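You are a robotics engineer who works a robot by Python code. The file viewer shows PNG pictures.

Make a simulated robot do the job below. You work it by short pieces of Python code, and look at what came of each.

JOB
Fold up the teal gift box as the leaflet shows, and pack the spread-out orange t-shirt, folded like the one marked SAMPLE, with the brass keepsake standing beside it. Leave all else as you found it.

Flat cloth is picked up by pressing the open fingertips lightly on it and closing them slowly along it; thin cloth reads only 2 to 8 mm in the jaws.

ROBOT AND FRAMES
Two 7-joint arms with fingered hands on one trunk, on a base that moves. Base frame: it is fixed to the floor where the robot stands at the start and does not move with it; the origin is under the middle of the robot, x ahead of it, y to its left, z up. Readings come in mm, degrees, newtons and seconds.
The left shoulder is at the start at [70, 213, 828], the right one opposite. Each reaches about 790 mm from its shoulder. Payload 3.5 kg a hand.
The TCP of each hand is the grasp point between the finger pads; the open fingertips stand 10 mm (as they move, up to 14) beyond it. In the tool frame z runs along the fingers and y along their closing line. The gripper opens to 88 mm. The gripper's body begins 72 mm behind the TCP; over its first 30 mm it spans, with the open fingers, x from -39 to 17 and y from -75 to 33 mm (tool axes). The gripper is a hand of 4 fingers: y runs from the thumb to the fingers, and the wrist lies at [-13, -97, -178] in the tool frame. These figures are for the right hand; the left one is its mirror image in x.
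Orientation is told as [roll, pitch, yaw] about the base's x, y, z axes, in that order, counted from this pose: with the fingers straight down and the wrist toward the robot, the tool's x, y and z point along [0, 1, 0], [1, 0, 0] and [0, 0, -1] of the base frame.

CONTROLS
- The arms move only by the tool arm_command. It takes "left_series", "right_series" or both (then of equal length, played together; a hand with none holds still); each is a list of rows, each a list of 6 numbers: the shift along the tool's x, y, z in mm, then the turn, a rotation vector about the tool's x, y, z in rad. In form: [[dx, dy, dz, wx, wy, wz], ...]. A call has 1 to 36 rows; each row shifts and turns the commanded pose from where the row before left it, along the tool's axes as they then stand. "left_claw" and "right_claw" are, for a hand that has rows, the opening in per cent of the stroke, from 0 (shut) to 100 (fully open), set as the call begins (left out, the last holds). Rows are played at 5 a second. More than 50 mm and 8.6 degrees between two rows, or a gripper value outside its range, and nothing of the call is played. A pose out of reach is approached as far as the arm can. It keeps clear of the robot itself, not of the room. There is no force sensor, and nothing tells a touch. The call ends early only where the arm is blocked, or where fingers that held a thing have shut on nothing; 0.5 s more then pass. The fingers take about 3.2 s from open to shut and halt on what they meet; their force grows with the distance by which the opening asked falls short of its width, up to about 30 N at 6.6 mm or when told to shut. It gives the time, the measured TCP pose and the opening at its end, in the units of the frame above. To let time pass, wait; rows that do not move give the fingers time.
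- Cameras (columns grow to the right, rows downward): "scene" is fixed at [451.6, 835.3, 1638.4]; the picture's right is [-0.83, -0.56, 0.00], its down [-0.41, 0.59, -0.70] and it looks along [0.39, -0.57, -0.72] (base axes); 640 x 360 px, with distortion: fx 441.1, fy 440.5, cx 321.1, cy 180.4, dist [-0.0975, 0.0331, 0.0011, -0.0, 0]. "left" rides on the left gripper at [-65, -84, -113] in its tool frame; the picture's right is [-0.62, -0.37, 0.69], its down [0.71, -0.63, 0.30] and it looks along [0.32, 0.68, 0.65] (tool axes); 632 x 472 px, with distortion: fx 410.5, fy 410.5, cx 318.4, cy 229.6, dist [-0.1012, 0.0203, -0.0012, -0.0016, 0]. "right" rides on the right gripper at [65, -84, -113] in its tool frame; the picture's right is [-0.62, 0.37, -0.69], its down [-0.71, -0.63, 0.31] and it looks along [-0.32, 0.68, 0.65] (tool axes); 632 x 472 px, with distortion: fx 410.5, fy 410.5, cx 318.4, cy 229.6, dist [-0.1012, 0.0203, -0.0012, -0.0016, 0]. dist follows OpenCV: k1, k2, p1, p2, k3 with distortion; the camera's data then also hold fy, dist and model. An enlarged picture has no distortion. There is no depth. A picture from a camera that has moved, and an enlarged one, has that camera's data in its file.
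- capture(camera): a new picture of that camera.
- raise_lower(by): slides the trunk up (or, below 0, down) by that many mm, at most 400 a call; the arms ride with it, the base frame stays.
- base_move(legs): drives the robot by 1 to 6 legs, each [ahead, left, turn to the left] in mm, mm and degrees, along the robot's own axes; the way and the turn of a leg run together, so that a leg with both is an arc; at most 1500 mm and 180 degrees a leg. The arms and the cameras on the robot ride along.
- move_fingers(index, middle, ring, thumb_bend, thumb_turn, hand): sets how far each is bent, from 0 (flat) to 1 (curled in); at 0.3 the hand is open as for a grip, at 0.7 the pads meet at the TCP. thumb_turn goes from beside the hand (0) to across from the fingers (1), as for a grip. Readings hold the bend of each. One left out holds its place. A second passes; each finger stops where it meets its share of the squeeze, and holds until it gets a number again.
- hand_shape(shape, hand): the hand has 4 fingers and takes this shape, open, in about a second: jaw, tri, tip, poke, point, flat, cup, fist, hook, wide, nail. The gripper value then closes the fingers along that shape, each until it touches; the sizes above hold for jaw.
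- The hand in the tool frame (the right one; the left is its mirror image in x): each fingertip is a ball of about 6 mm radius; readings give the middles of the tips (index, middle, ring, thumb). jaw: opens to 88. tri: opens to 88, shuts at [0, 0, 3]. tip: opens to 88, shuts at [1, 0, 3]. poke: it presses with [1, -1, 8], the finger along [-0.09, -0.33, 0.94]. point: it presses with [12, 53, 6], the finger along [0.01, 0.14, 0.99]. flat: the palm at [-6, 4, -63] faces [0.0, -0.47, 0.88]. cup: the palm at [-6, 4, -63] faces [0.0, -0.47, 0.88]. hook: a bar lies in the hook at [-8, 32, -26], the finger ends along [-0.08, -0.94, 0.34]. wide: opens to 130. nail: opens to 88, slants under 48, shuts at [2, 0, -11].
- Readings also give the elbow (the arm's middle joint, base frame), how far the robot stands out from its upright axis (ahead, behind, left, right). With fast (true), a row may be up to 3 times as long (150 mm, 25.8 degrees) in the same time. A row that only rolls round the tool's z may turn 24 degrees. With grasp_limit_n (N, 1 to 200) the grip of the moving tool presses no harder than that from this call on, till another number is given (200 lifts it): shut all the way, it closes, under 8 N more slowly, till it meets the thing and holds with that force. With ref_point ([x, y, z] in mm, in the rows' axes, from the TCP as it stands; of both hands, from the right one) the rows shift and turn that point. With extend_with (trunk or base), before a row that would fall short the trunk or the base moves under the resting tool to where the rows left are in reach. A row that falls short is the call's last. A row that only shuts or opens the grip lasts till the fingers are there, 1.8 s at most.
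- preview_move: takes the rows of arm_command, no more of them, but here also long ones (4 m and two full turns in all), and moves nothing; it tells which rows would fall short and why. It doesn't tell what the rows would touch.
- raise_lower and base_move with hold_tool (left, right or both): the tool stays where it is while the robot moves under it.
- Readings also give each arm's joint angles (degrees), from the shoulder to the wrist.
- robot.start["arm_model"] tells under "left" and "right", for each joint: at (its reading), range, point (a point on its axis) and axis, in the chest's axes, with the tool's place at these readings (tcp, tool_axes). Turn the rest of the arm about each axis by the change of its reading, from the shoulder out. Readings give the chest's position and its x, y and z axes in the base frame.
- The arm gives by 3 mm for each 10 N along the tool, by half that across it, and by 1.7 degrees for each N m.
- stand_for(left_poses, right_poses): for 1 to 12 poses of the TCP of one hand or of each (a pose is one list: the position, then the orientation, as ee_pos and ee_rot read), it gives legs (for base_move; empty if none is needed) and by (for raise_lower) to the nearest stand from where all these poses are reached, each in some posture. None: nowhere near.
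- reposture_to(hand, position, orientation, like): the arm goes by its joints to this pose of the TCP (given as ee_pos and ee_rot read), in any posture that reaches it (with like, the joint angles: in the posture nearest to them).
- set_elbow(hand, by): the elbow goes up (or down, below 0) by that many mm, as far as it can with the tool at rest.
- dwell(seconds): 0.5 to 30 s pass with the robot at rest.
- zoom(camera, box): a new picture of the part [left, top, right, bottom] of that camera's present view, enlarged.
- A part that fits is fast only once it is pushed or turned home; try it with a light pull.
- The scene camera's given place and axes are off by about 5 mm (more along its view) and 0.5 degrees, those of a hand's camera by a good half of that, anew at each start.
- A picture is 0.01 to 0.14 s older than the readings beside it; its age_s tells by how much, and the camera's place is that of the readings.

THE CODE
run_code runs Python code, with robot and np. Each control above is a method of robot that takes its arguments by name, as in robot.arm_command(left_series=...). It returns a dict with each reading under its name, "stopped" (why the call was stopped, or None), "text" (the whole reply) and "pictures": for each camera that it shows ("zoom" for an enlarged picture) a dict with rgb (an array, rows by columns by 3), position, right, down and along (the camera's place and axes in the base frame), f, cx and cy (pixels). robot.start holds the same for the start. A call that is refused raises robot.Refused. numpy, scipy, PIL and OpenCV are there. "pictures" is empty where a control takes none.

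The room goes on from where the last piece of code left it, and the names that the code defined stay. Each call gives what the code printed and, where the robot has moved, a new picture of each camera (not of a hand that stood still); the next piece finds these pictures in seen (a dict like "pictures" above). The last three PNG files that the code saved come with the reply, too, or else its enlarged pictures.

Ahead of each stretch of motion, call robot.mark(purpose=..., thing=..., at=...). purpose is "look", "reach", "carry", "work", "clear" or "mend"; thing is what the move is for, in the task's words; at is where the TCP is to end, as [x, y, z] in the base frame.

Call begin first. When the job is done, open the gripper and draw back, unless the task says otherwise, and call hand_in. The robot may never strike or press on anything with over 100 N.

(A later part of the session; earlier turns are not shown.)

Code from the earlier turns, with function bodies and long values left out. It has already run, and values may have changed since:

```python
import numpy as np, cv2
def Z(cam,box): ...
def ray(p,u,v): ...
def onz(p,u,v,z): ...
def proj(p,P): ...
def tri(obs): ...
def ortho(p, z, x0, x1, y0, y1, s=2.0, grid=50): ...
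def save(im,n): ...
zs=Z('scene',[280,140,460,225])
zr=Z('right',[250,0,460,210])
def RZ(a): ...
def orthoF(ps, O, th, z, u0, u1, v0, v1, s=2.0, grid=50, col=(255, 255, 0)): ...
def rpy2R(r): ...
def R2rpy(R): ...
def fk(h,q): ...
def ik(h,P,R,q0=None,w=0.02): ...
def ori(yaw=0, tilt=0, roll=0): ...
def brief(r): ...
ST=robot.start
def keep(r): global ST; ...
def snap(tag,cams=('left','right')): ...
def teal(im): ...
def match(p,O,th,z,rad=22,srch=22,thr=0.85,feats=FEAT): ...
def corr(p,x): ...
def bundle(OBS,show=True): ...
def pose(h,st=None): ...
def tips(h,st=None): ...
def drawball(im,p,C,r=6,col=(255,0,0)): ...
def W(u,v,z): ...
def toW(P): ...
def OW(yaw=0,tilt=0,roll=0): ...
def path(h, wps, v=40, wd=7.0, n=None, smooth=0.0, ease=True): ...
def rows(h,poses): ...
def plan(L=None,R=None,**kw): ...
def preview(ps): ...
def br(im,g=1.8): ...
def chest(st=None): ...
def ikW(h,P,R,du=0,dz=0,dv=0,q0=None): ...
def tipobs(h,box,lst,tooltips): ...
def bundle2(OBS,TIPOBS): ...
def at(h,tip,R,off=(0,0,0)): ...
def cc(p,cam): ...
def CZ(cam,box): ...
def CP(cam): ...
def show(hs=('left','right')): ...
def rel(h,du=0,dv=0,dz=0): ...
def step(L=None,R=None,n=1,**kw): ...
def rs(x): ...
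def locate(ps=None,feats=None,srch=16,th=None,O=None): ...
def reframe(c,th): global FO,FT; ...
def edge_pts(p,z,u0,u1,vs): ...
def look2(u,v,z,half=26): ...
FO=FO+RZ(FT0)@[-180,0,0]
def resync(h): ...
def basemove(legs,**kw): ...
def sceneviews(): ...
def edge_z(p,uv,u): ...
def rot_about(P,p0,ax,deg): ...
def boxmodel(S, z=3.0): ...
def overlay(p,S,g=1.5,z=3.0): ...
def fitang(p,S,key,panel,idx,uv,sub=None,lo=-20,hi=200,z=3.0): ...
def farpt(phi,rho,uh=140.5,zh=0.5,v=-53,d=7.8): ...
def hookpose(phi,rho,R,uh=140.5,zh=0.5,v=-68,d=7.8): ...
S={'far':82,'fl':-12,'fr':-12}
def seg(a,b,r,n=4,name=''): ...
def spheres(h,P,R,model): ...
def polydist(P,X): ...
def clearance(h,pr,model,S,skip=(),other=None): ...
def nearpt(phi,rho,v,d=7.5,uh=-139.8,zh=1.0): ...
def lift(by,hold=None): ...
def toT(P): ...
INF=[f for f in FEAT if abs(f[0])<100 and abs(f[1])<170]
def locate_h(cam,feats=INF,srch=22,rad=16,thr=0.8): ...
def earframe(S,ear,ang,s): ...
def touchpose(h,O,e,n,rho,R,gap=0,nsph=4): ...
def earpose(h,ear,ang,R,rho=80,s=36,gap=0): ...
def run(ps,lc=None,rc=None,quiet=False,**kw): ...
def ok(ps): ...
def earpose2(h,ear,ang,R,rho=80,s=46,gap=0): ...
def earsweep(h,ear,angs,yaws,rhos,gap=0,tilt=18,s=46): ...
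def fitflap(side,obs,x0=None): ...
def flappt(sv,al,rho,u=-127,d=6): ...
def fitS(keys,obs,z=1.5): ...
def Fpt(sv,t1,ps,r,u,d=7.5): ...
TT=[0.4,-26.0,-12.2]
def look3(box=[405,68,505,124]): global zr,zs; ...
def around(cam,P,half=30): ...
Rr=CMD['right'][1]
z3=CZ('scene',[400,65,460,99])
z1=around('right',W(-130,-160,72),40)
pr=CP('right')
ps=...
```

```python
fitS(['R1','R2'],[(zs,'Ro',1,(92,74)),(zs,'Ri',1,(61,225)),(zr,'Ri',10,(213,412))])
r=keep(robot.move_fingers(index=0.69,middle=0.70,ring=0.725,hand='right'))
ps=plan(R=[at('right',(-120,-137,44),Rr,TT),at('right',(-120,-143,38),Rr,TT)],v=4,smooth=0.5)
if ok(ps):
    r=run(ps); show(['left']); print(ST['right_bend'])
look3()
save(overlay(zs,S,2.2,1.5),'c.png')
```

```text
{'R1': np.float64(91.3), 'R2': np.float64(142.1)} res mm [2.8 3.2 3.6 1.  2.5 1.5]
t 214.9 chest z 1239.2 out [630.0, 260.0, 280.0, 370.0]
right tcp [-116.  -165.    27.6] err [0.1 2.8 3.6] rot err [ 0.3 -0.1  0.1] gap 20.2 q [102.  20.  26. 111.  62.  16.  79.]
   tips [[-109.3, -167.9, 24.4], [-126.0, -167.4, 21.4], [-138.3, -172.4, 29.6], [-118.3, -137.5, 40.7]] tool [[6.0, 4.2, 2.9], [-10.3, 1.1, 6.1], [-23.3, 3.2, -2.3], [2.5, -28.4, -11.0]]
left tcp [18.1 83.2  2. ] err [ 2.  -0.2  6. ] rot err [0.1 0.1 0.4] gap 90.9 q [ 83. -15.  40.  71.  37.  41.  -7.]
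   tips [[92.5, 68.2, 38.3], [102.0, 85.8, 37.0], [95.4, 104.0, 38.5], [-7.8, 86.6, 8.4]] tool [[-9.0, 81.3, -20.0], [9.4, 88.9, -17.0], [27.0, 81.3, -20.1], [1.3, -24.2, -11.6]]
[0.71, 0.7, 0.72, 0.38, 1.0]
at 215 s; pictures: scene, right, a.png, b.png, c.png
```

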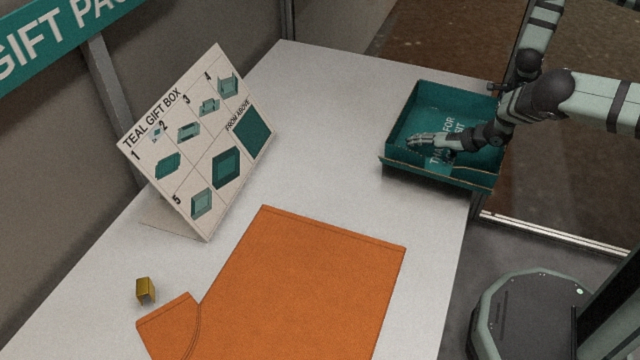

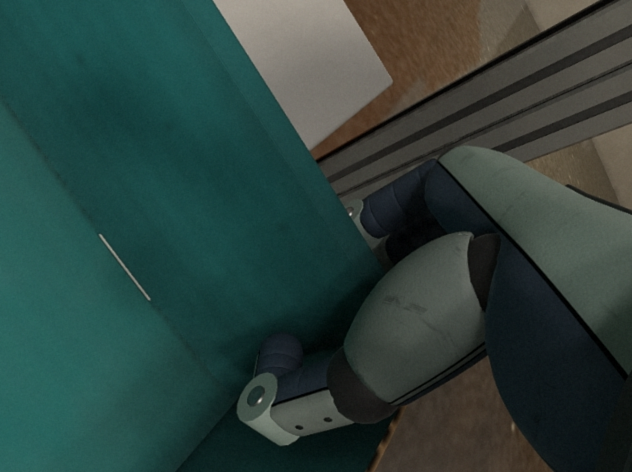

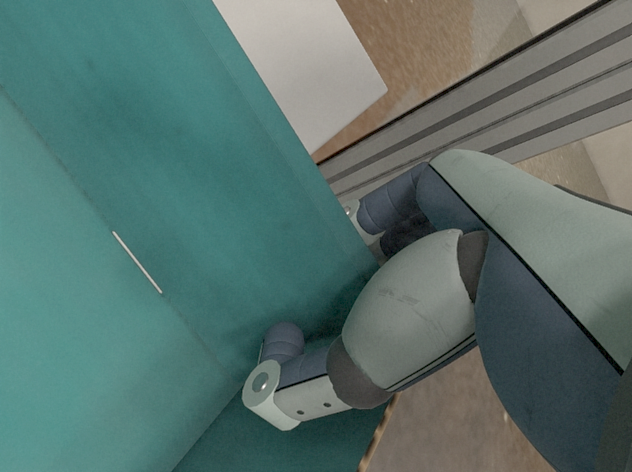

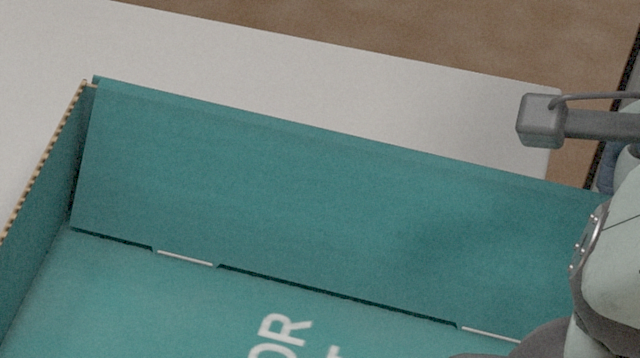

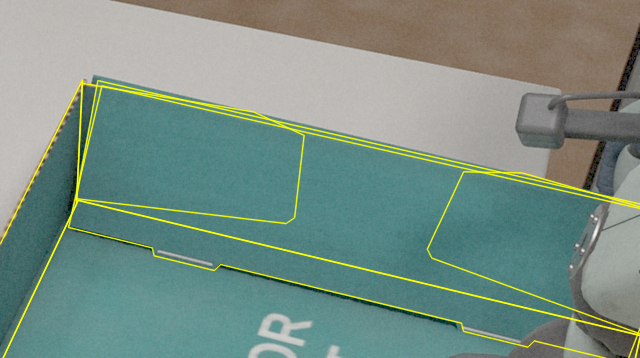

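```python
r=keep(robot.move_fingers(index=0.77,middle=0.78,ring=0.80,hand='right'))
show(['right'])
ps=plan(R=[at('right',(-120,-152,39),Rr,TT)],v=3)
if ok(ps):
    r=run(ps); show(['left']); print(ST['right_bend']); print(r['text'][:600])
look3()
save(overlay(zs,S,2.2,1.5),'c.png')
```

```text
right tcp [-116.1 -165.5   25.9] err [-0.   2.3  1.9] rot err [ 0.5 -0.2  0.2] gap 19.8 q [102.  20.  26. 111.  62.  16.  79.]
   tips [[-112.1, -169.1, 23.8], [-123.7, -172.9, 18.6], [-137.4, -166.6, 33.9], [-119.1, -137.2, 39.6]] tool [[3.2, 4.4, 1.8], [-8.9, 6.5, 6.7], [-21.2, -3.3, -7.9], [2.1, -29.4, -11.4]]
t 217.2 chest z 1239.2 out [630.0, 260.0, 280.0, 380.0]
right tcp [-115.2 -171.4   26.3] err [0.8 5.3 1.3] rot err [ 0.8 -0.3  0.2] gap 20.2 q [102.  22.  25. 111.  61.  17.  78.]
   tips [[-112.1, -174.1, 25.3], [-122.9, -178.9, 19.0], [-136.7, -171.6, 35.3], [-117.4, -142.5, 39.1]] tool [[2.6, 3.2, 0.7], [-8.9, 6.5, 6.7], [-21.1, -4.4, -8.8], [3.1, -29.8, -10.4]]
left tcp [18.  81.8  2.1] err [ 2.  -1.6  6.1] rot err [-0.1  0.1  0.4] gap 90.9 q [ 83. -15.  41.  71.  37.  41.  -7.]
   tips [[92.5, 66.9, 38.5], [102.0, 84.6, 37.1], [95.3, 102.8, 38.5], [-7.5, 82.9, 8.9]] tool [[-9.0, 81.3, -20.0], [9.4, 88.9, -17.0], [27.0, 81.3, -20.1], [-1.0, -23.6, -11.9]]
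[0.72, 0.66, 0.76, 0.38, 1.0]
t: 217.2
left_ee_pos: [687.2, -74.4, 799.4]
left_ee_rot: [-0.1, -11.9, 6.0]
left_finger_gap: 90.9
left_shape: fingers
left_bend: [0.0, 0.0, 0.02, 0.39, 1.0]
left_fingertips: [[-9.0, 81.3, -20.0], [9.4, 88.9, -17.0], [27.0, 81.3, -20.1], [-1.0, -23.6, -11.9]]
left_joint angles: [83.2, -14.7, 40.6, 71.1, 37.3, 41.3, -6.7]
left_elbow: [466.0, 65.9, 1183.9]
right_ee_pos: [604.2, -352.5, 831.8]
right_ee_rot: [0.4, 4.7, -69.2]
right_finger_gap: 20.2
right_shape: fingers
right_bend: [0.72, 0.66, 0.76, 0.38, 1.0]
right_fingertips: [[2.6, 3.2, 0.7], [-8.9, 6.5, 6.7], [-21.1, -4.4, -8.8], [3.1, -29.8, -
at 217 s; pictures: scene, right, a.png, b.png, c.png
```

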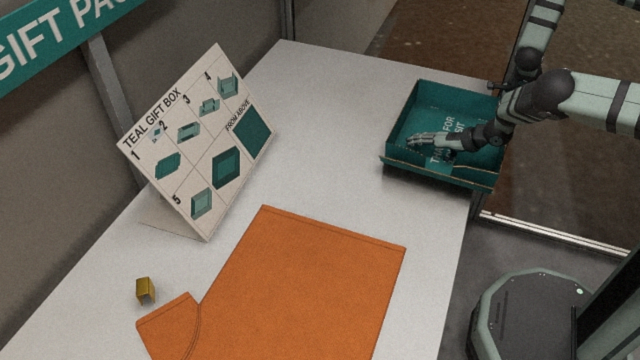

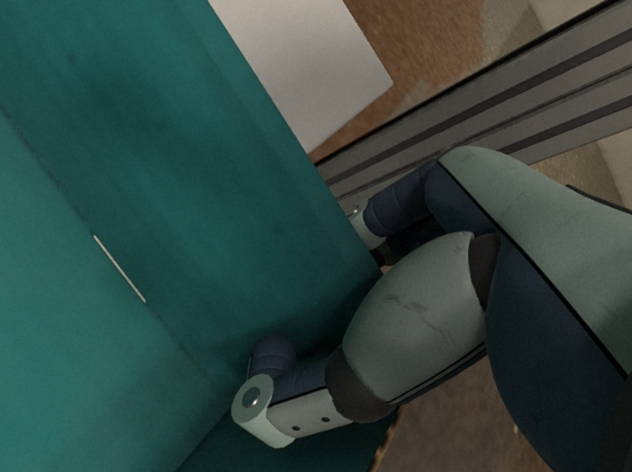

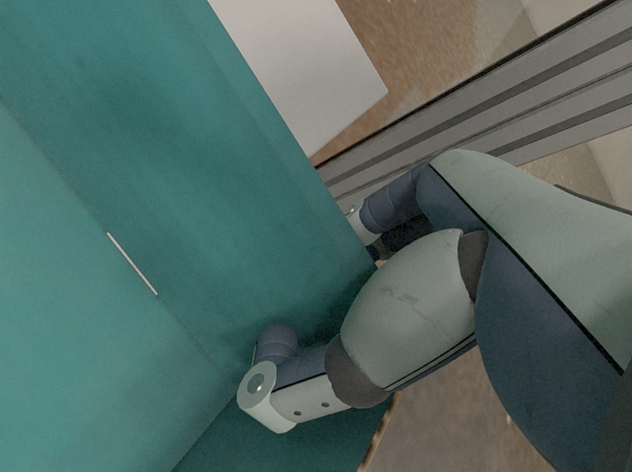

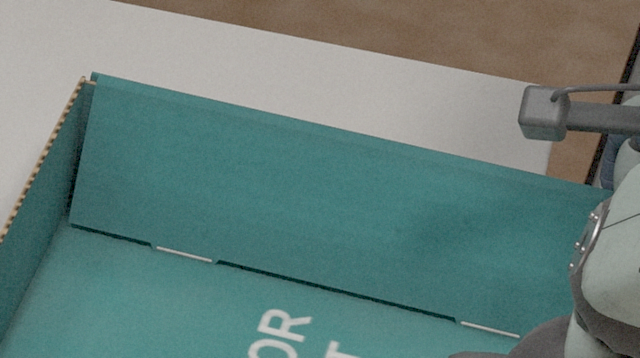

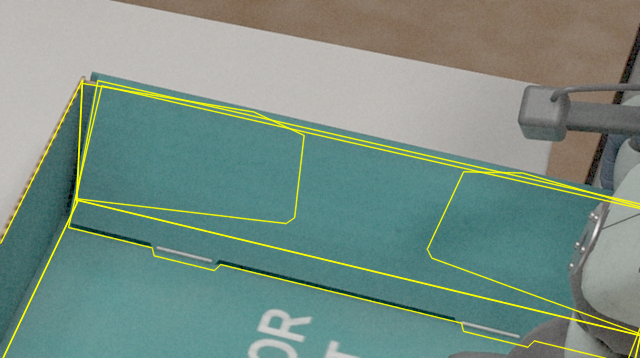

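```python
za=CZ('scene',[410,92,450,114]); zb=CZ('right',[60,190,190,290]); zc=CZ('scene',[405,68,445,90])
save(br(za['rgb'],2.2),'a.png'); save(br(zb['rgb'],2.0),'b.png'); save(br(zc['rgb'],2.2),'c.png')
print(INF); print(locate_h('left',srch=12))
```

```text
[(76, 158.5), (76, -158.5), (-76, 158.5), (-76, -158.5), (0, 80), (0, -70), (0, 0), (20, 90), (20, 50), (20, 0), (20, -50), (20, -90), (-15, 80), (-15, 30), (-15, -20), (-15, -70)]
left n 6 shift (-0.5-4j) turn -0.33 res 0.16
(np.complex128(-0.5150718118201834-3.9531732563741215j), np.float64(-0.005840675823001647))
at 217 s; pictures: a.png, b.png, c.png
```

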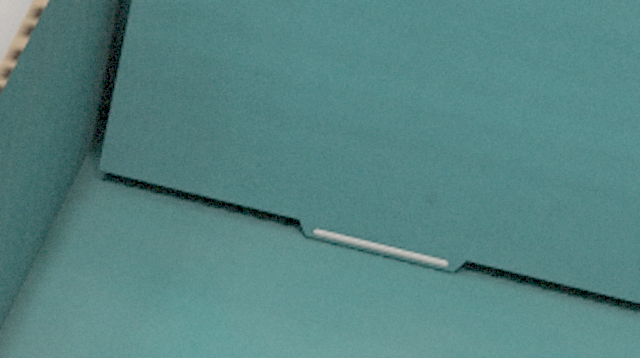

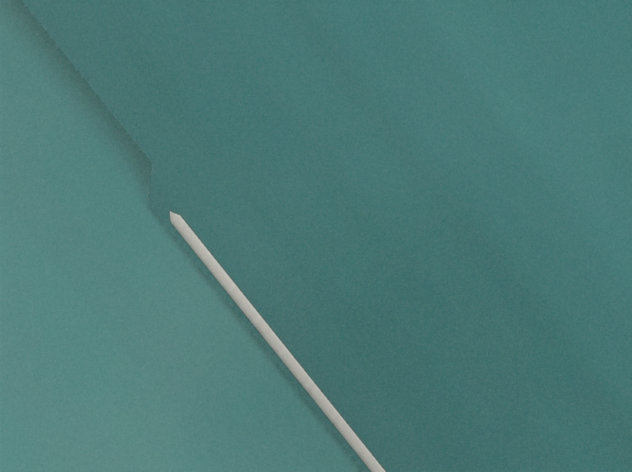

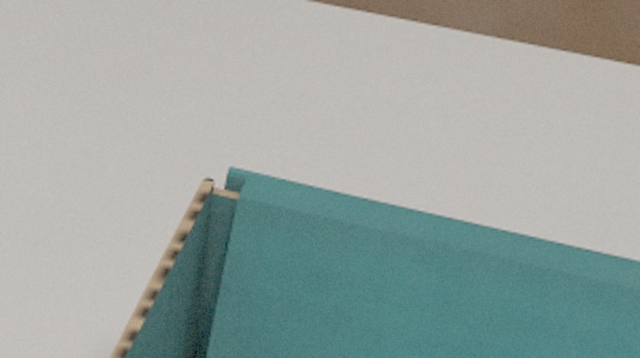

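```python
reframe(-0.5-4j,np.radians(-0.33))
zs=CZ('scene',[405,68,505,124]); pr=CP('right')
fitS(['R1','R2','far'],[(zc,'Ro',1,(230,168)),(za,'Ri',1,(102,173)),(za,'Ri',2,(299,220)),(za,'Ri',5,(467,263)),(zb,'Ri',6,(152,162)),(zc,'far',2,(209,181))])
S['near']=S['far']
print(boxmodel(S,1.5)['Ri'].round(1)[:4]); show()
for p_,uv in[(za,(380,247)),(zb,(270,335))]: print(toW(onz(p_,*uv,FO[2]+4.5)).round(1))
save(overlay(zs,S,2.2,1.5),'a.png'); save(overlay(pr,S,2.2,1.5),'b.png')
z1=around('right',W(-125,-150,45),45); save(br(z1['rgb'],2.4),'c.png')
```

```text
{'R1': np.float64(93.3), 'R2': np.float64(157.8), 'far': np.float64(81.9)} res mm [ 4.8  3.5  4.4 -0.4  5.1  0.1  4.2 -0.4  0.1  5.8  0.1 -1.3]
[[ 137.5 -151.9   74.9]
 [ 134.3 -129.2    8.7]
 [  92.  -129.2    8.7]
 [  90.  -128.     5.4]]
left tcp [18.  85.9  2.1] err [ 2.  -1.6  6.1] rot err [-0.1  0.1  0.4] gap 90.9 q [ 83. -15.  41.  71.  37.  41.  -7.]
   tips [[92.6, 71.5, 38.5], [102.0, 89.2, 37.1], [95.2, 107.4, 38.5], [-7.5, 86.8, 8.9]] tool [[-9.0, 81.3, -20.0], [9.4, 88.9, -17.0], [27.0, 81.3, -20.1], [-1.0, -23.6, -11.9]]
right tcp [-113.8 -168.1   26.3] err [0.8 5.3 1.3] rot err [ 0.8 -0.3  0.2] gap 20.2 q [102.  22.  25. 111.  61.  17.  78.]
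   tips [[-110.6, -170.7, 25.3], [-121.4, -175.6, 19.0], [-135.2, -168.4, 35.3], [-116.1, -139.2, 39.1]] tool [[2.6, 3.2, 0.7], [-8.9, 6.5, 6.7], [-21.1, -4.4, -8.8], [3.1, -29.8, -10.4]]
[  79.7 -130.9    4.5]
[ -67.3 -132.6    4.5]
at 217 s; pictures: a.png, b.png, c.png
```

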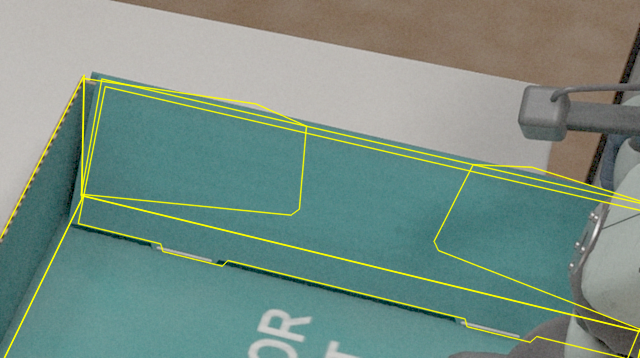

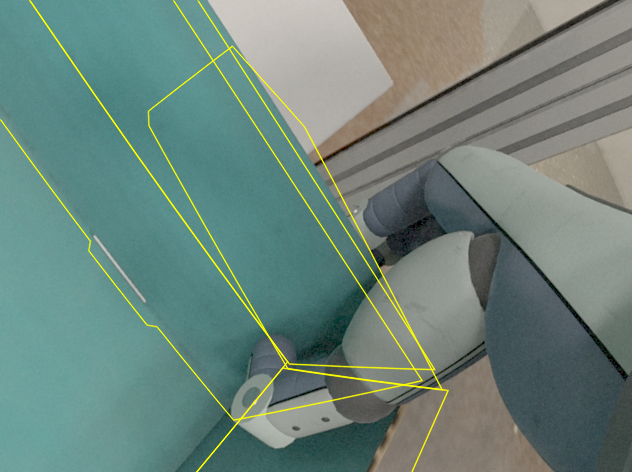

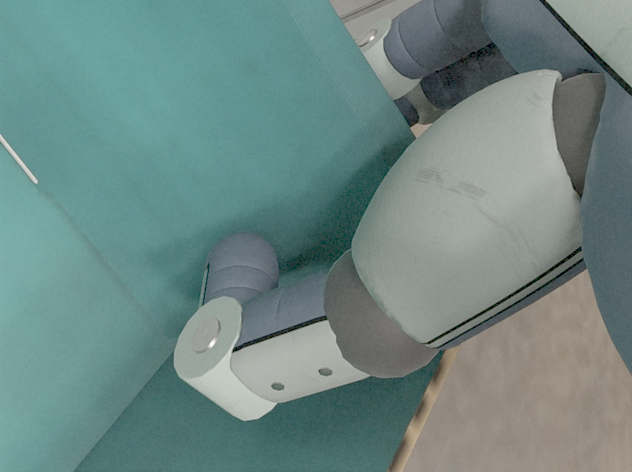

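```python
r=keep(robot.move_fingers(index=0.65,middle=0.66,ring=0.685,thumb_bend=0.39,hand='right'))
show(['right'])
ps=plan(R=[rel('right',0,13,0)],v=7)
r=run(ps)
r=keep(robot.move_fingers(thumb_bend=0.75,hand='right'))
show(); print(ST['right_bend'])
look3()
save(overlay(zs,S,2.2,1.5),'c.png')
```

```text
right tcp [-113.  -171.8   27. ] err [1.5 1.6 2. ] rot err [ 0.6 -0.3 -0.3] gap 30.4 q [102.  22.  25. 111.  61.  16.  78.]
   tips [[-107.0, -181.0, 22.7], [-119.7, -184.1, 23.9], [-134.8, -183.8, 26.1], [-128.8, -141.6, 25.2]] tool [[4.3, 10.4, 3.5], [-8.8, 11.1, 2.2], [-23.6, 8.0, 0.1], [-10.3, -32.3, 4.3]]
t 219.8 chest z 1238.4 out [630.0, 260.0, 280.0, 370.0]
right tcp [-113.  -160.4   25.6] err [1.6 0.  0.6] rot err [ 0.3 -0.4 -0.4] gap 53.1 q [102.  20.  27. 111.  63.  16.  80.]
   tips [[-107.1, -171.9, 20.9], [-119.7, -172.7, 22.5], [-134.8, -172.4, 24.7], [-136.7, -111.0, 33.5]] tool [[3.8, 12.6, 3.8], [-8.8, 11.1, 2.2], [-23.6, 8.0, 0.1], [-14.8, -53.2, -4.1]]
left tcp [16.9 84.1  2.5] err [ 0.8 -3.4  6.5] rot err [-0.1  0.3  0.4] gap 92.8 q [ 83. -14.  41.  72.  37.  41.  -7.]
   tips [[91.6, 69.6, 38.6], [101.0, 87.4, 37.2], [94.2, 105.5, 38.7], [-10.6, 85.1, 9.4]] tool [[-9.0, 81.3, -20.0], [9.4, 88.9, -17.0], [27.0, 81.3, -20.1], [-1.1, -25.5, -12.3]]
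right tcp [-114.9 -161.3   25.9] err [-0.3 -0.9  0.9] rot err [ 0.3 -0.1 -0. ] gap 61.8 q [102.  20.  27. 111.  63.  16.  79.]
   tips [[-106.4, -170.7, 21.0], [-121.6, -173.6, 22.8], [-136.7, -173.4, 25.1], [-132.8, -100.6, 37.1]] tool [[6.6, 11.1, 4.1], [-8.8, 11.1, 2.2], [-23.6, 8.0, 0.1], [-6.8, -63.6, -6.5]]
[0.64, 0.66, 0.68, 0.0, 1.0]
at 221 s; pictures: scene, right, a.png, b.png, c.png
```

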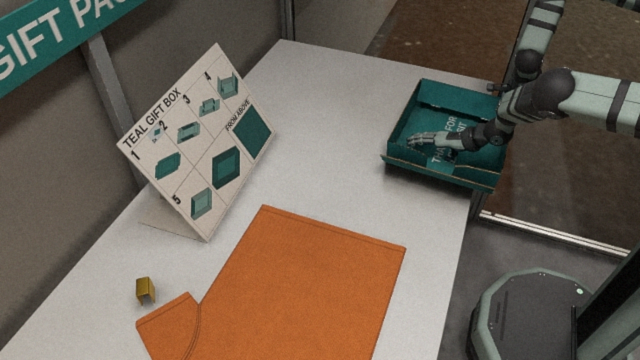

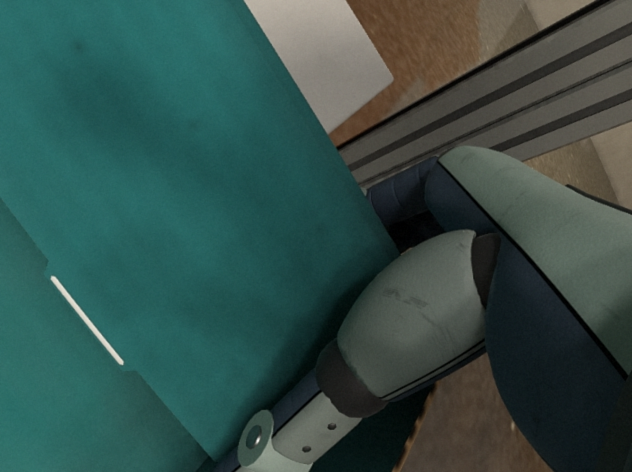

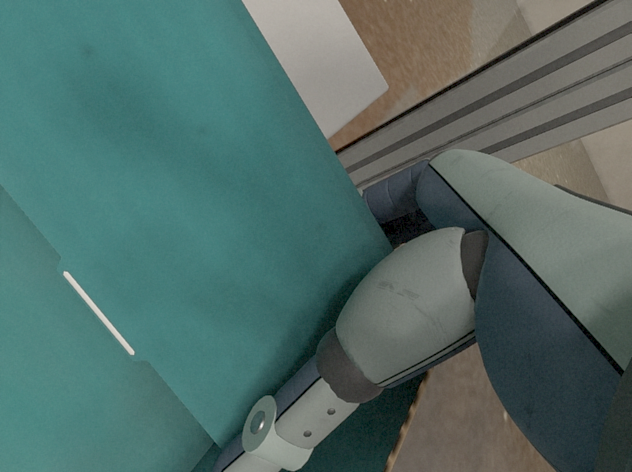

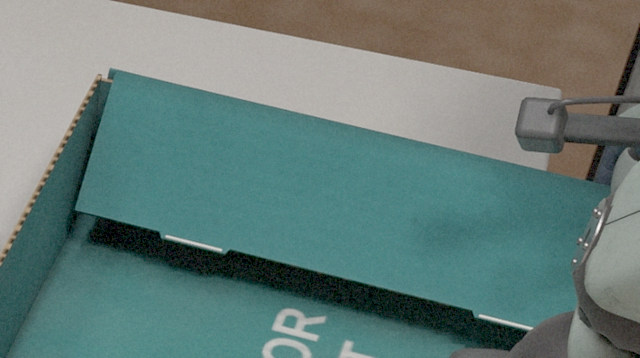

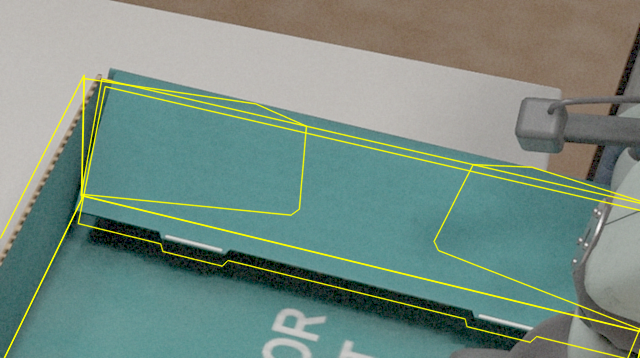

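```python
print(locate_h('left',srch=16))
pr=CP('right'); z1=around('right',W(-125,-110,35),50); zt=CZ('scene',[370,60,530,200])
save(br(z1['rgb'],2.4),'a.png'); save(overlay(zt,S,1.8,1.5),'b.png'); save(overlay(CP('left'),S,1.8,1.5),'c.png')
```

```text
left n 7 shift (-5-3.1j) turn -0.65 res 0.16
(np.complex128(-4.978430625363292-3.115335855952303j), np.float64(-0.011430549911885223))
at 221 s; pictures: a.png, b.png, c.png
```

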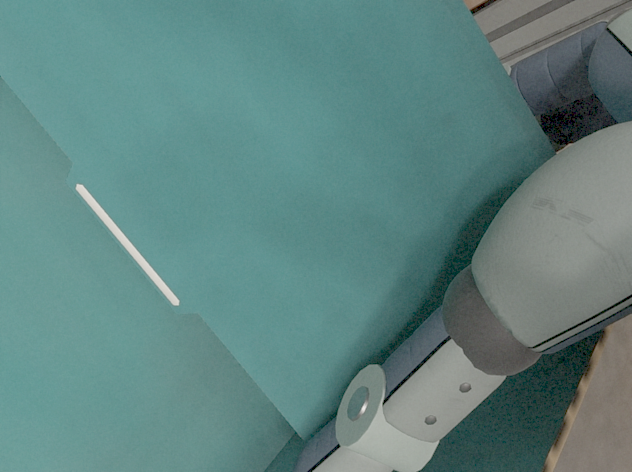

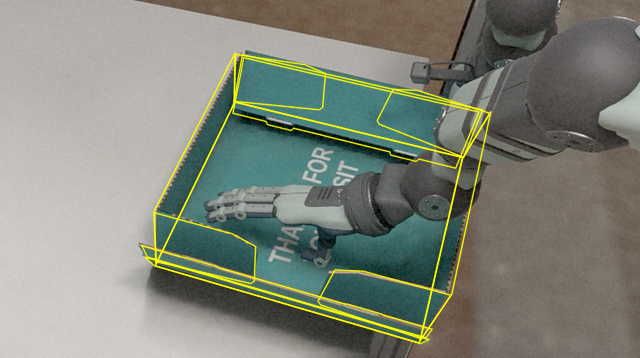

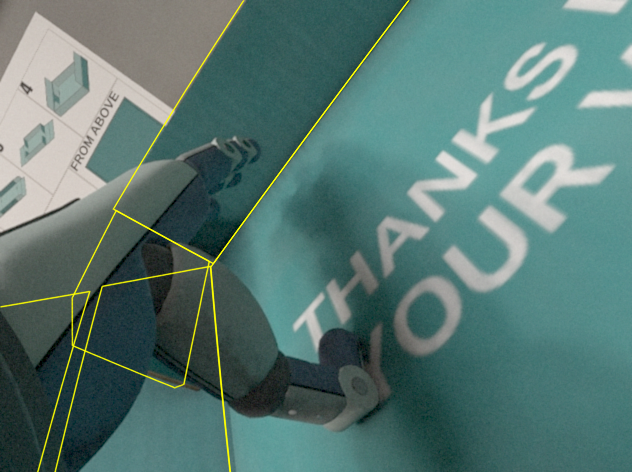

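```python
reframe(-5-3.1j,np.radians(-0.65))
fitS(['R1','R2','far'],[(zs,'Ro',1,(110,69)),(zs,'Ri',1,(77,210)),(zs,'far',2,(99,75)),(z1,'Ri',10,(302,438)),(z1,'Ri',6,(73,163))])
show(); print(boxmodel(S,1.5)['Ri'].round(1)[:4])
print([ (j['at'],j['range']) for j in robot.start['arm_model']['right']['joints']] if 'joints' in robot.start['arm_model']['right'] else robot.start['arm_model']['right'])
for u in(-105,-95,-85,-70):
  for yw in(-80,-86):
    print(u,yw,ikW('right',*at('right',(u,-160,26),OW(yw,-4)),q0=ST['right_joint angles']))
```

```text
{'R1': np.float64(93.6), 'R2': np.float64(134.8), 'far': np.float64(81.7)} res mm [ 3.7  4.4  3.9  6.3  0.1 -1.1  8.1  6.5  6.1  3.9]
left tcp [20.9 87.5  2.5] err [ 0.9 -3.4  6.5] rot err [-0.1  0.3  0.4] gap 92.8 q [ 83. -14.  41.  72.  37.  41.  -7.]
   tips [[95.7, 73.8, 38.6], [104.9, 91.7, 37.2], [98.0, 109.8, 38.7], [-6.6, 88.1, 9.4]] tool [[-9.0, 81.3, -20.0], [9.4, 88.9, -17.0], [27.0, 81.3, -20.1], [-1.1, -25.5, -12.3]]
right tcp [-108.1 -159.4   25.9] err [-0.3 -0.9  0.9] rot err [ 0.3 -0.1 -0. ] gap 61.8 q [102.  20.  27. 111.  63.  16.  79.]
   tips [[-99.5, -168.7, 21.0], [-114.6, -171.8, 22.8], [-129.7, -171.7, 25.1], [-126.7, -98.9, 37.1]] tool [[6.6, 11.1, 4.1], [-8.8, 11.1, 2.2], [-23.6, 8.0, 0.1], [-6.8, -63.6, -6.5]]
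[[ 137.5 -151.8   76.3]
 [ 134.3 -105.3   24. ]
 [  92.  -105.3   24. ]
 [  90.  -103.    21.3]]
{'at': [162.96, -16.97, -53.82, 87.3, -67.41, -34.75, 23.86], 'range': [[-66.0, 170.0], [-23.0, 147.0], [-147.0, 147.0], [2.0, 144.0], [-84.0, 84.0], [-115.0, 115.0], [-172.0, 172.0]], 'point': [[68.1, -145.5, 0.3], [68.1, -213.0, 0.3], [92.8, -187.1, 81.3], [168.5, -149.2, 271.9], [318.8, -307.5, 319.7], [384.9, -290.9, 295.7], [418.5, -290.8, 252.1]], 'axis': [[0.0, -1.0, -0.0001], [0.9568, 0.0, -0.2908], [0.2782, 0.2918, 0.9151], [0.7221, 0.5647, -0.3995], [-0.248, -0.3278, -0.9116], [0.3188, -0.9162, 0.2427], [0.6102, 0.0024, -0.7922]], 'slides': [False, False, False, False, False, False, False], 'tcp': [483.7, -277.7, 119.0], 'tool_axes': [[0.0019, 1.0, 0.0045], [0.9999, -0.0019, 0.0106], [0.0106, 0.0045, -0.9999]]}
-105 -80 (array([101.,  20.,  27., 109.,  63.,  14.,  79.]), np.float64(0.0), array([-142., -157.,  466.]), array([-131.,  -82.,  214.]))
-105 -86 (array([101.,  20.,  29., 107.,  65.,  10.,  83.]), np.float64(0.0), array([-142., -156.,  464.]), array([-122.,  -80.,  214.]))
-95 -80 (array([101.,  20.,  27., 107.,  63.,  13.,  77.]), np.float64(0.0), array([-142., -156.,  466.]), array([-121.,  -82.,  214.]))
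-95 -86 (array([101.,  20.,  29., 105.,  64.,   9.,  81.]), np.float64(0.0), array([-142., -155.,  464.]), array([-112.,  -80.,  214.]))
-85 -80 (array([101.,  20.,  27., 105.,  63.,  12.,  75.]), np.float64(0.0), array([-142., -154.,  466.]), array([-111.,  -82.,  214.]))
-85 -86 (array([101.,  19.,  29., 103.,  64.,   8.,  79.]), np.float64(0.0), array([-141., -153.,  463.]), array([-102.,  -80.,  214.]))
-70 -80 (array([101.,  19.,  27., 101.,  62.,  10.,  73.]), np.float64(0.0), array([-141., -151.,  465.]), array([-96., -82., 214.]))
-70 -86 (array([100.,  19.,  29.,  99.,  64.,   6.,  76.]), np.float64(0.0), array([-140., -150.,  462.]), array([-87., -80., 214.]))
at 221 s; pictures: none, as the robot has not moved
```

```python
robot.mark(purpose='work',thing='right inner wall of the teal gift box',at=W(-88,-160,26).tolist())
Rj=OW(-88,-2)
ps=plan(R=[at('right',(-90,-161,38),Rj)],v=7,wd=3)
if ok(ps):
    r=run(ps)
    r=keep(robot.hand_shape(shape='jaw',hand='right')); show()
look3()
save(overlay(zs,S,2.2,1.5),'c.png')
```

```text
t 222.3 chest z 1238.1 out [630.0, 260.0, 280.0, 360.0]
right tcp [ -90.5 -161.8   38.6] err [-0.5 -0.8  0.6] rot err [ 0.1 -0.4  0. ] gap 68.5 q [102.  19.  29. 105.  67.   7.  83.]
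   tips [[-86.3, -173.9, 34.8], [-98.9, -173.1, 35.9], [-113.8, -170.6, 38.0], [-87.2, -91.1, 51.9]] tool [[3.8, 12.4, 3.4], [-8.8, 11.1, 2.2], [-23.6, 8.0, 0.1], [5.9, -71.0, -10.7]]
left tcp [21.1 88.1  2.3] err [ 1.1 -2.7  6.3] rot err [-0.1  0.3  0.4] gap 92.5 q [ 83. -15.  41.  71.  38.  41.  -7.]
   tips [[96.0, 74.5, 38.4], [105.1, 92.4, 37.0], [98.2, 110.4, 38.5], [-6.4, 88.8, 9.2]] tool [[-9.0, 81.3, -20.0], [9.4, 88.9, -17.0], [27.0, 81.3, -20.1], [-1.1, -25.5, -12.3]]
right tcp [ -89.8 -159.7   38.7] err [0.2 1.3 0.7] rot err [ 0.3 -0.5  0. ] gap 85.1 q [102.  19.  29. 105.  67.   7.  83.]
   tips [[-82.8, -207.5, 34.6], [-97.7, -207.7, 32.5], [-110.5, -203.2, 34.6], [-90.1, -103.4, 41.8]] tool [[5.2, 48.2, 2.2], [-9.7, 47.9, 4.2], [-22.3, 42.9, 2.2], [1.7, -56.3, -0.8]]
at 224 s; pictures: scene, right, a.png, b.png, c.png
```

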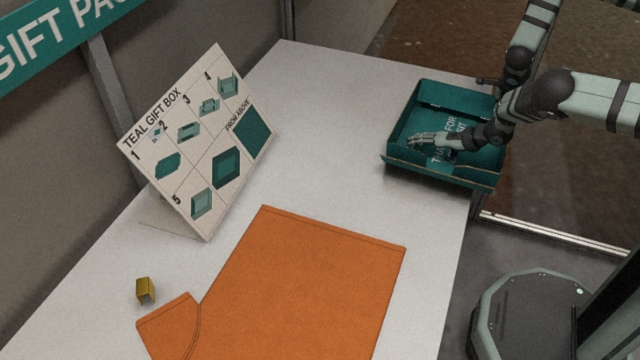

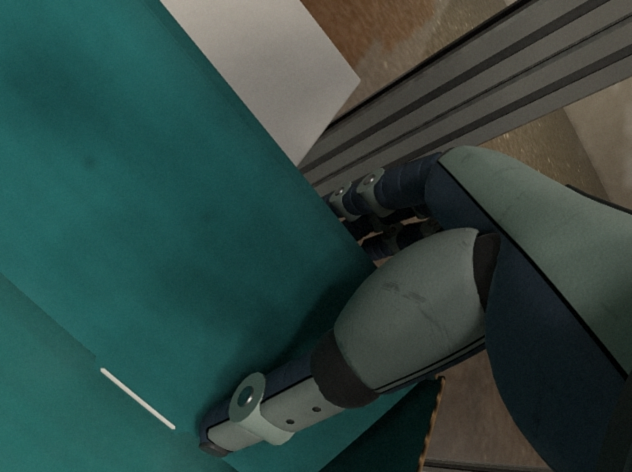

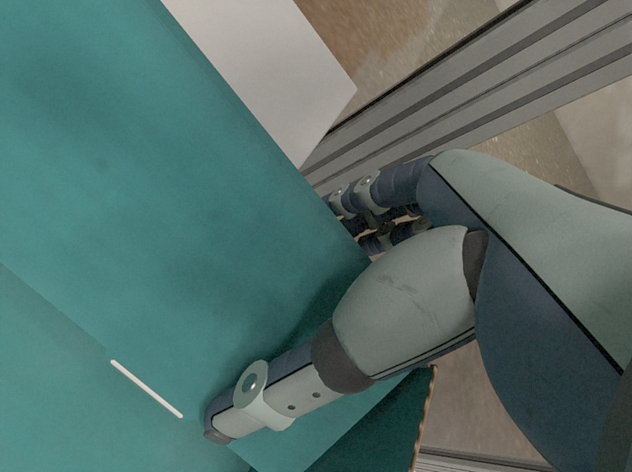

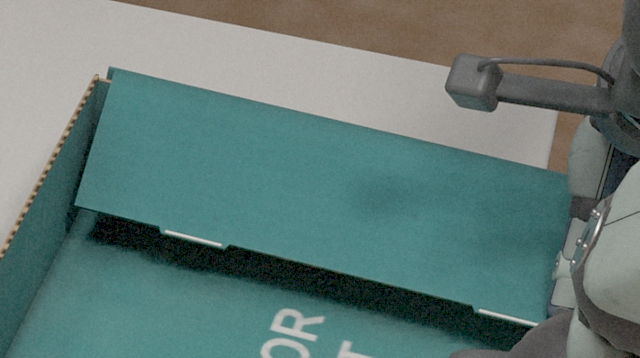

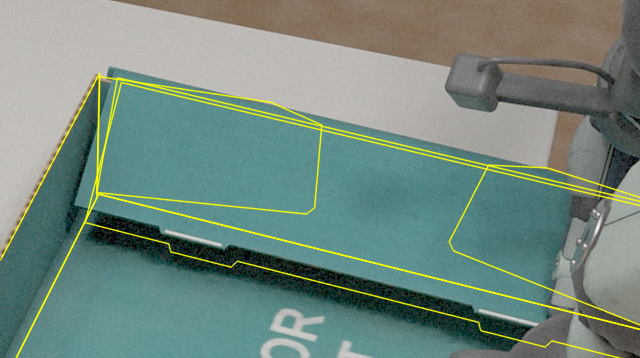

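```python
ps=plan(R=[at('right',(-90,-158,26),Rj)],n=10)
ps['right']+=[ps['right'][-1]]*9
r=run(ps,rc=0); show(['left']); print(r['text'][-500:])
look3()
save(overlay(zs,S,2.2,1.5),'c.png')
```

```text
t 230.5 chest z 1238.1 out [630.0, 260.0, 280.0, 360.0]
right tcp [ -91.5 -161.9   28.1] err [-1.5 -3.9  2.1] rot err [-0.4 -0.2  0. ] gap 0.0 q [100.  18.  29. 104.  66.   7.  83.]
   tips [[-86.7, -159.4, 26.0], [-100.1, -160.7, 24.4], [-114.5, -162.6, 28.8], [-90.9, -144.6, 27.6]] tool [[4.8, -2.3, 2.2], [-8.6, -1.4, 3.7], [-23.1, -0.2, -0.8], [1.2, -17.3, 1.0]]
left tcp [22.  89.6  2. ] err [ 2.  -1.3  6. ] rot err [0.2 0.1 0.3] gap 91.5 q [ 83. -14.  40.  71.  37.  41.  -7.]
   tips [[96.6, 75.6, 38.3], [105.9, 93.5, 37.0], [99.0, 111.5, 38.6], [-4.9, 92.1, 8.3]] tool [[-9.0, 81.3, -20.0], [9.4, 88.9, -17.0], [27.0, 81.3, -20.1], [0.8, -25.1, -11.7]]
[[4.8, -2.3, 2.2], [-8.6, -1.4, 3.7], [-23.1, -0.2, -0.8], [1.2, -17.3, 1.0]]
right_joint angles: [100.2, 17.8, 28.7, 103.5, 66.5, 7.2, 83.4]
right_elbow: [567.9, -332.2, 1263.9]
right joints allow a turn about the tool's z of: [160.0, -60.0]
trunk travel left (down, up): [-802.0, 38.0]
robot x, y, heading: [153.6, -132.7, 12.8]
stands out: [630.0, 260.0, 280.0, 360.0]
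chest position: [157.5, -130.7, 1238.1]
chest axes: [[0.974, 0.2264, -0.0009], [-0.2264, 0.974, 0.0014], [0.0011, -0.0012, 1.0]]
at 231 s; pictures: scene, right, a.png, b.png, c.png
```

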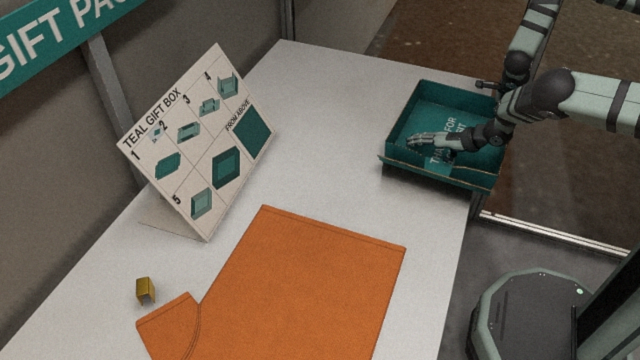

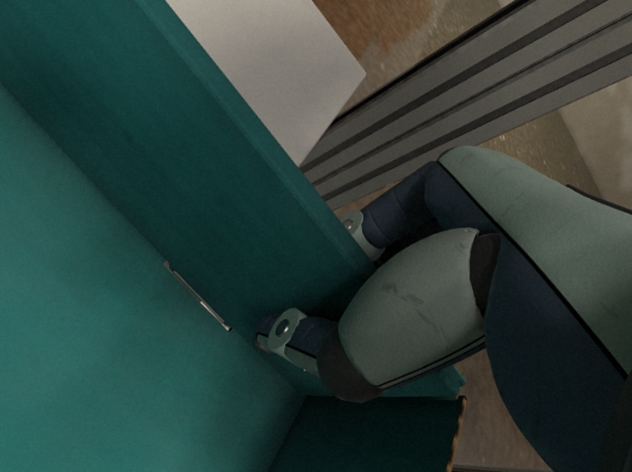

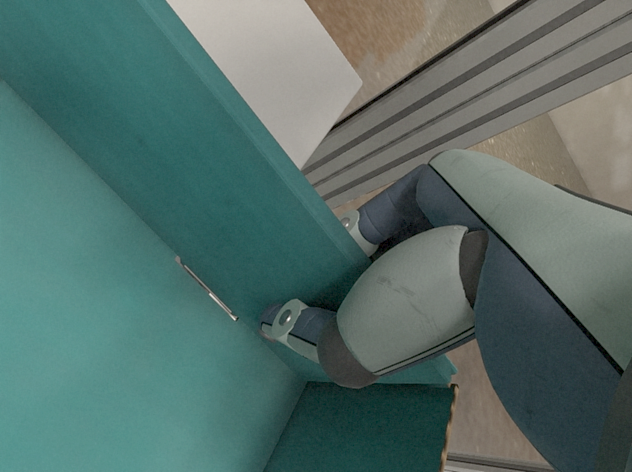

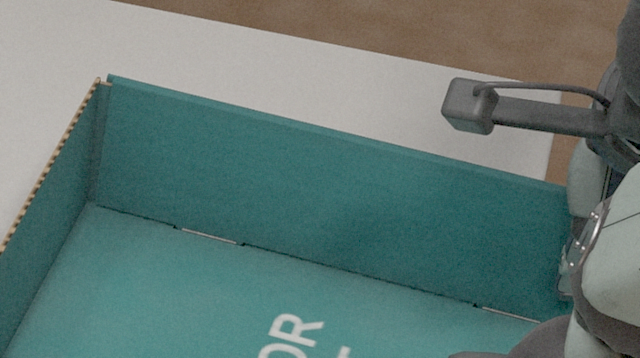

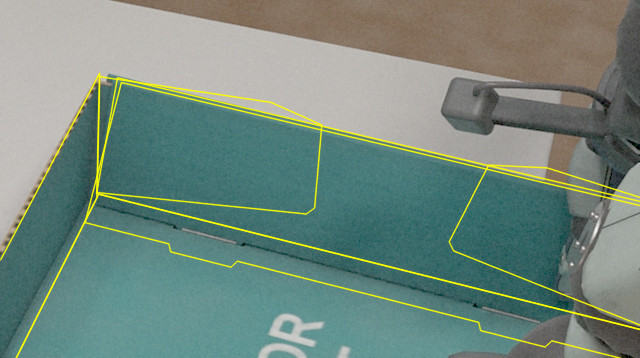

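```python
za=CZ('scene',[416,90,452,110]); zb=CZ('right',[150,245,260,345]); zc=CZ('scene',[408,70,444,90])
save(br(za['rgb'],2.2),'a.png'); save(br(zb['rgb'],2.2),'b.png'); save(br(zc['rgb'],2.2),'c.png')
```

```text
at 231 s; pictures: a.png, b.png, c.png
```

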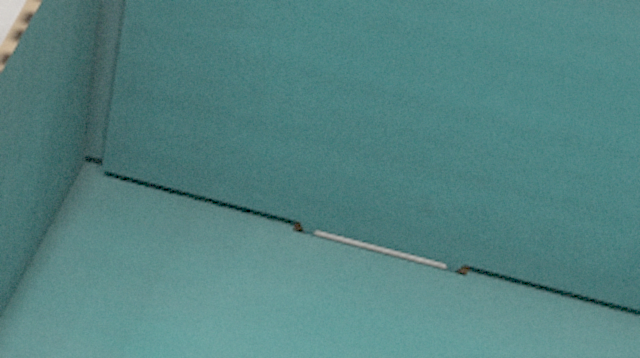

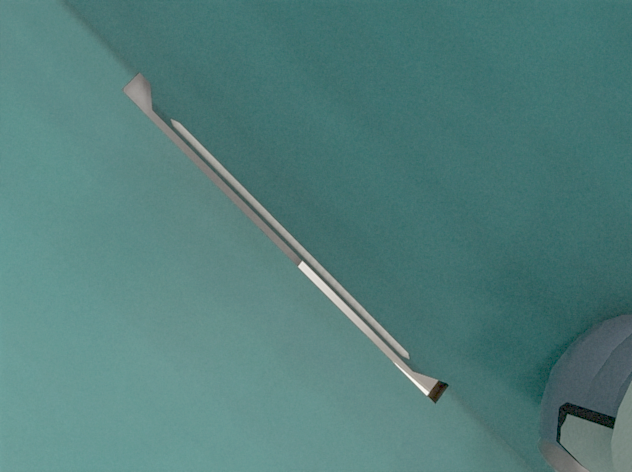

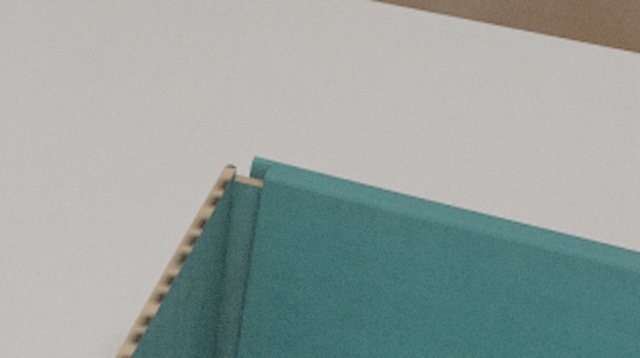

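```python
ps=plan(R=[rel('right',0,-3,-3.5)],n=3)
r=run(ps)
ps=plan(R=[rel('right',0,0,8)],n=7)
r=run(ps,rc=45); show(['left'])
za=CZ('scene',[416,90,452,110]); zr=around('right',W(-75,-150,20),45); zs=CZ('scene',[405,68,505,124])
save(br(za['rgb'],2.2),'a.png'); save(br(zr['rgb'],2.2),'b.png'); save(br(zs['rgb'],2.2),'c.png')
```

```text
t 231.6 chest z 1238.3 out [630.0, 260.0, 280.0, 360.0]
right tcp [ -91.3 -162.5   27.5] err [-1.3 -1.5  5. ] rot err [-0.2 -0.5  0.1] gap 0.0 q [100.  18.  28. 103.  66.   8.  83.]
   tips [[-86.6, -159.9, 25.4], [-100.6, -160.5, 23.7], [-114.4, -163.1, 28.1], [-90.6, -144.6, 26.9]] tool [[4.8, -2.3, 2.2], [-9.2, -2.2, 3.8], [-23.1, -0.2, -0.8], [1.4, -17.8, 1.2]]
t 235.2 chest z 1238.2 out [630.0, 260.0, 280.0, 370.0]
right tcp [ -90.5 -161.7   30.7] err [-0.5 -0.7  0.2] rot err [ 0.1 -0.4  0. ] gap 39.7 q [101.  18.  29. 104.  66.   7.  83.]
   tips [[-84.9, -187.3, 26.5], [-98.1, -187.5, 25.7], [-113.1, -188.8, 29.7], [-91.9, -134.9, 30.0]] tool [[4.7, 25.9, 3.3], [-8.5, 25.7, 4.0], [-23.6, 26.3, -0.1], [-0.5, -26.8, 1.7]]
left tcp [22.1 89.6  2. ] err [ 2.1 -1.3  6. ] rot err [0.1 0.2 0.4] gap 91.5 q [ 83. -14.  41.  72.  37.  41.  -7.]
   tips [[96.8, 75.8, 38.2], [106.0, 93.6, 36.9], [99.1, 111.7, 38.4], [-4.8, 92.1, 8.3]] tool [[-9.0, 81.3, -20.0], [9.4, 88.9, -17.0], [27.0, 81.3, -20.1], [0.8, -25.1, -11.7]]
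at 235 s; pictures: scene, right, a.png, b.png, c.png
```

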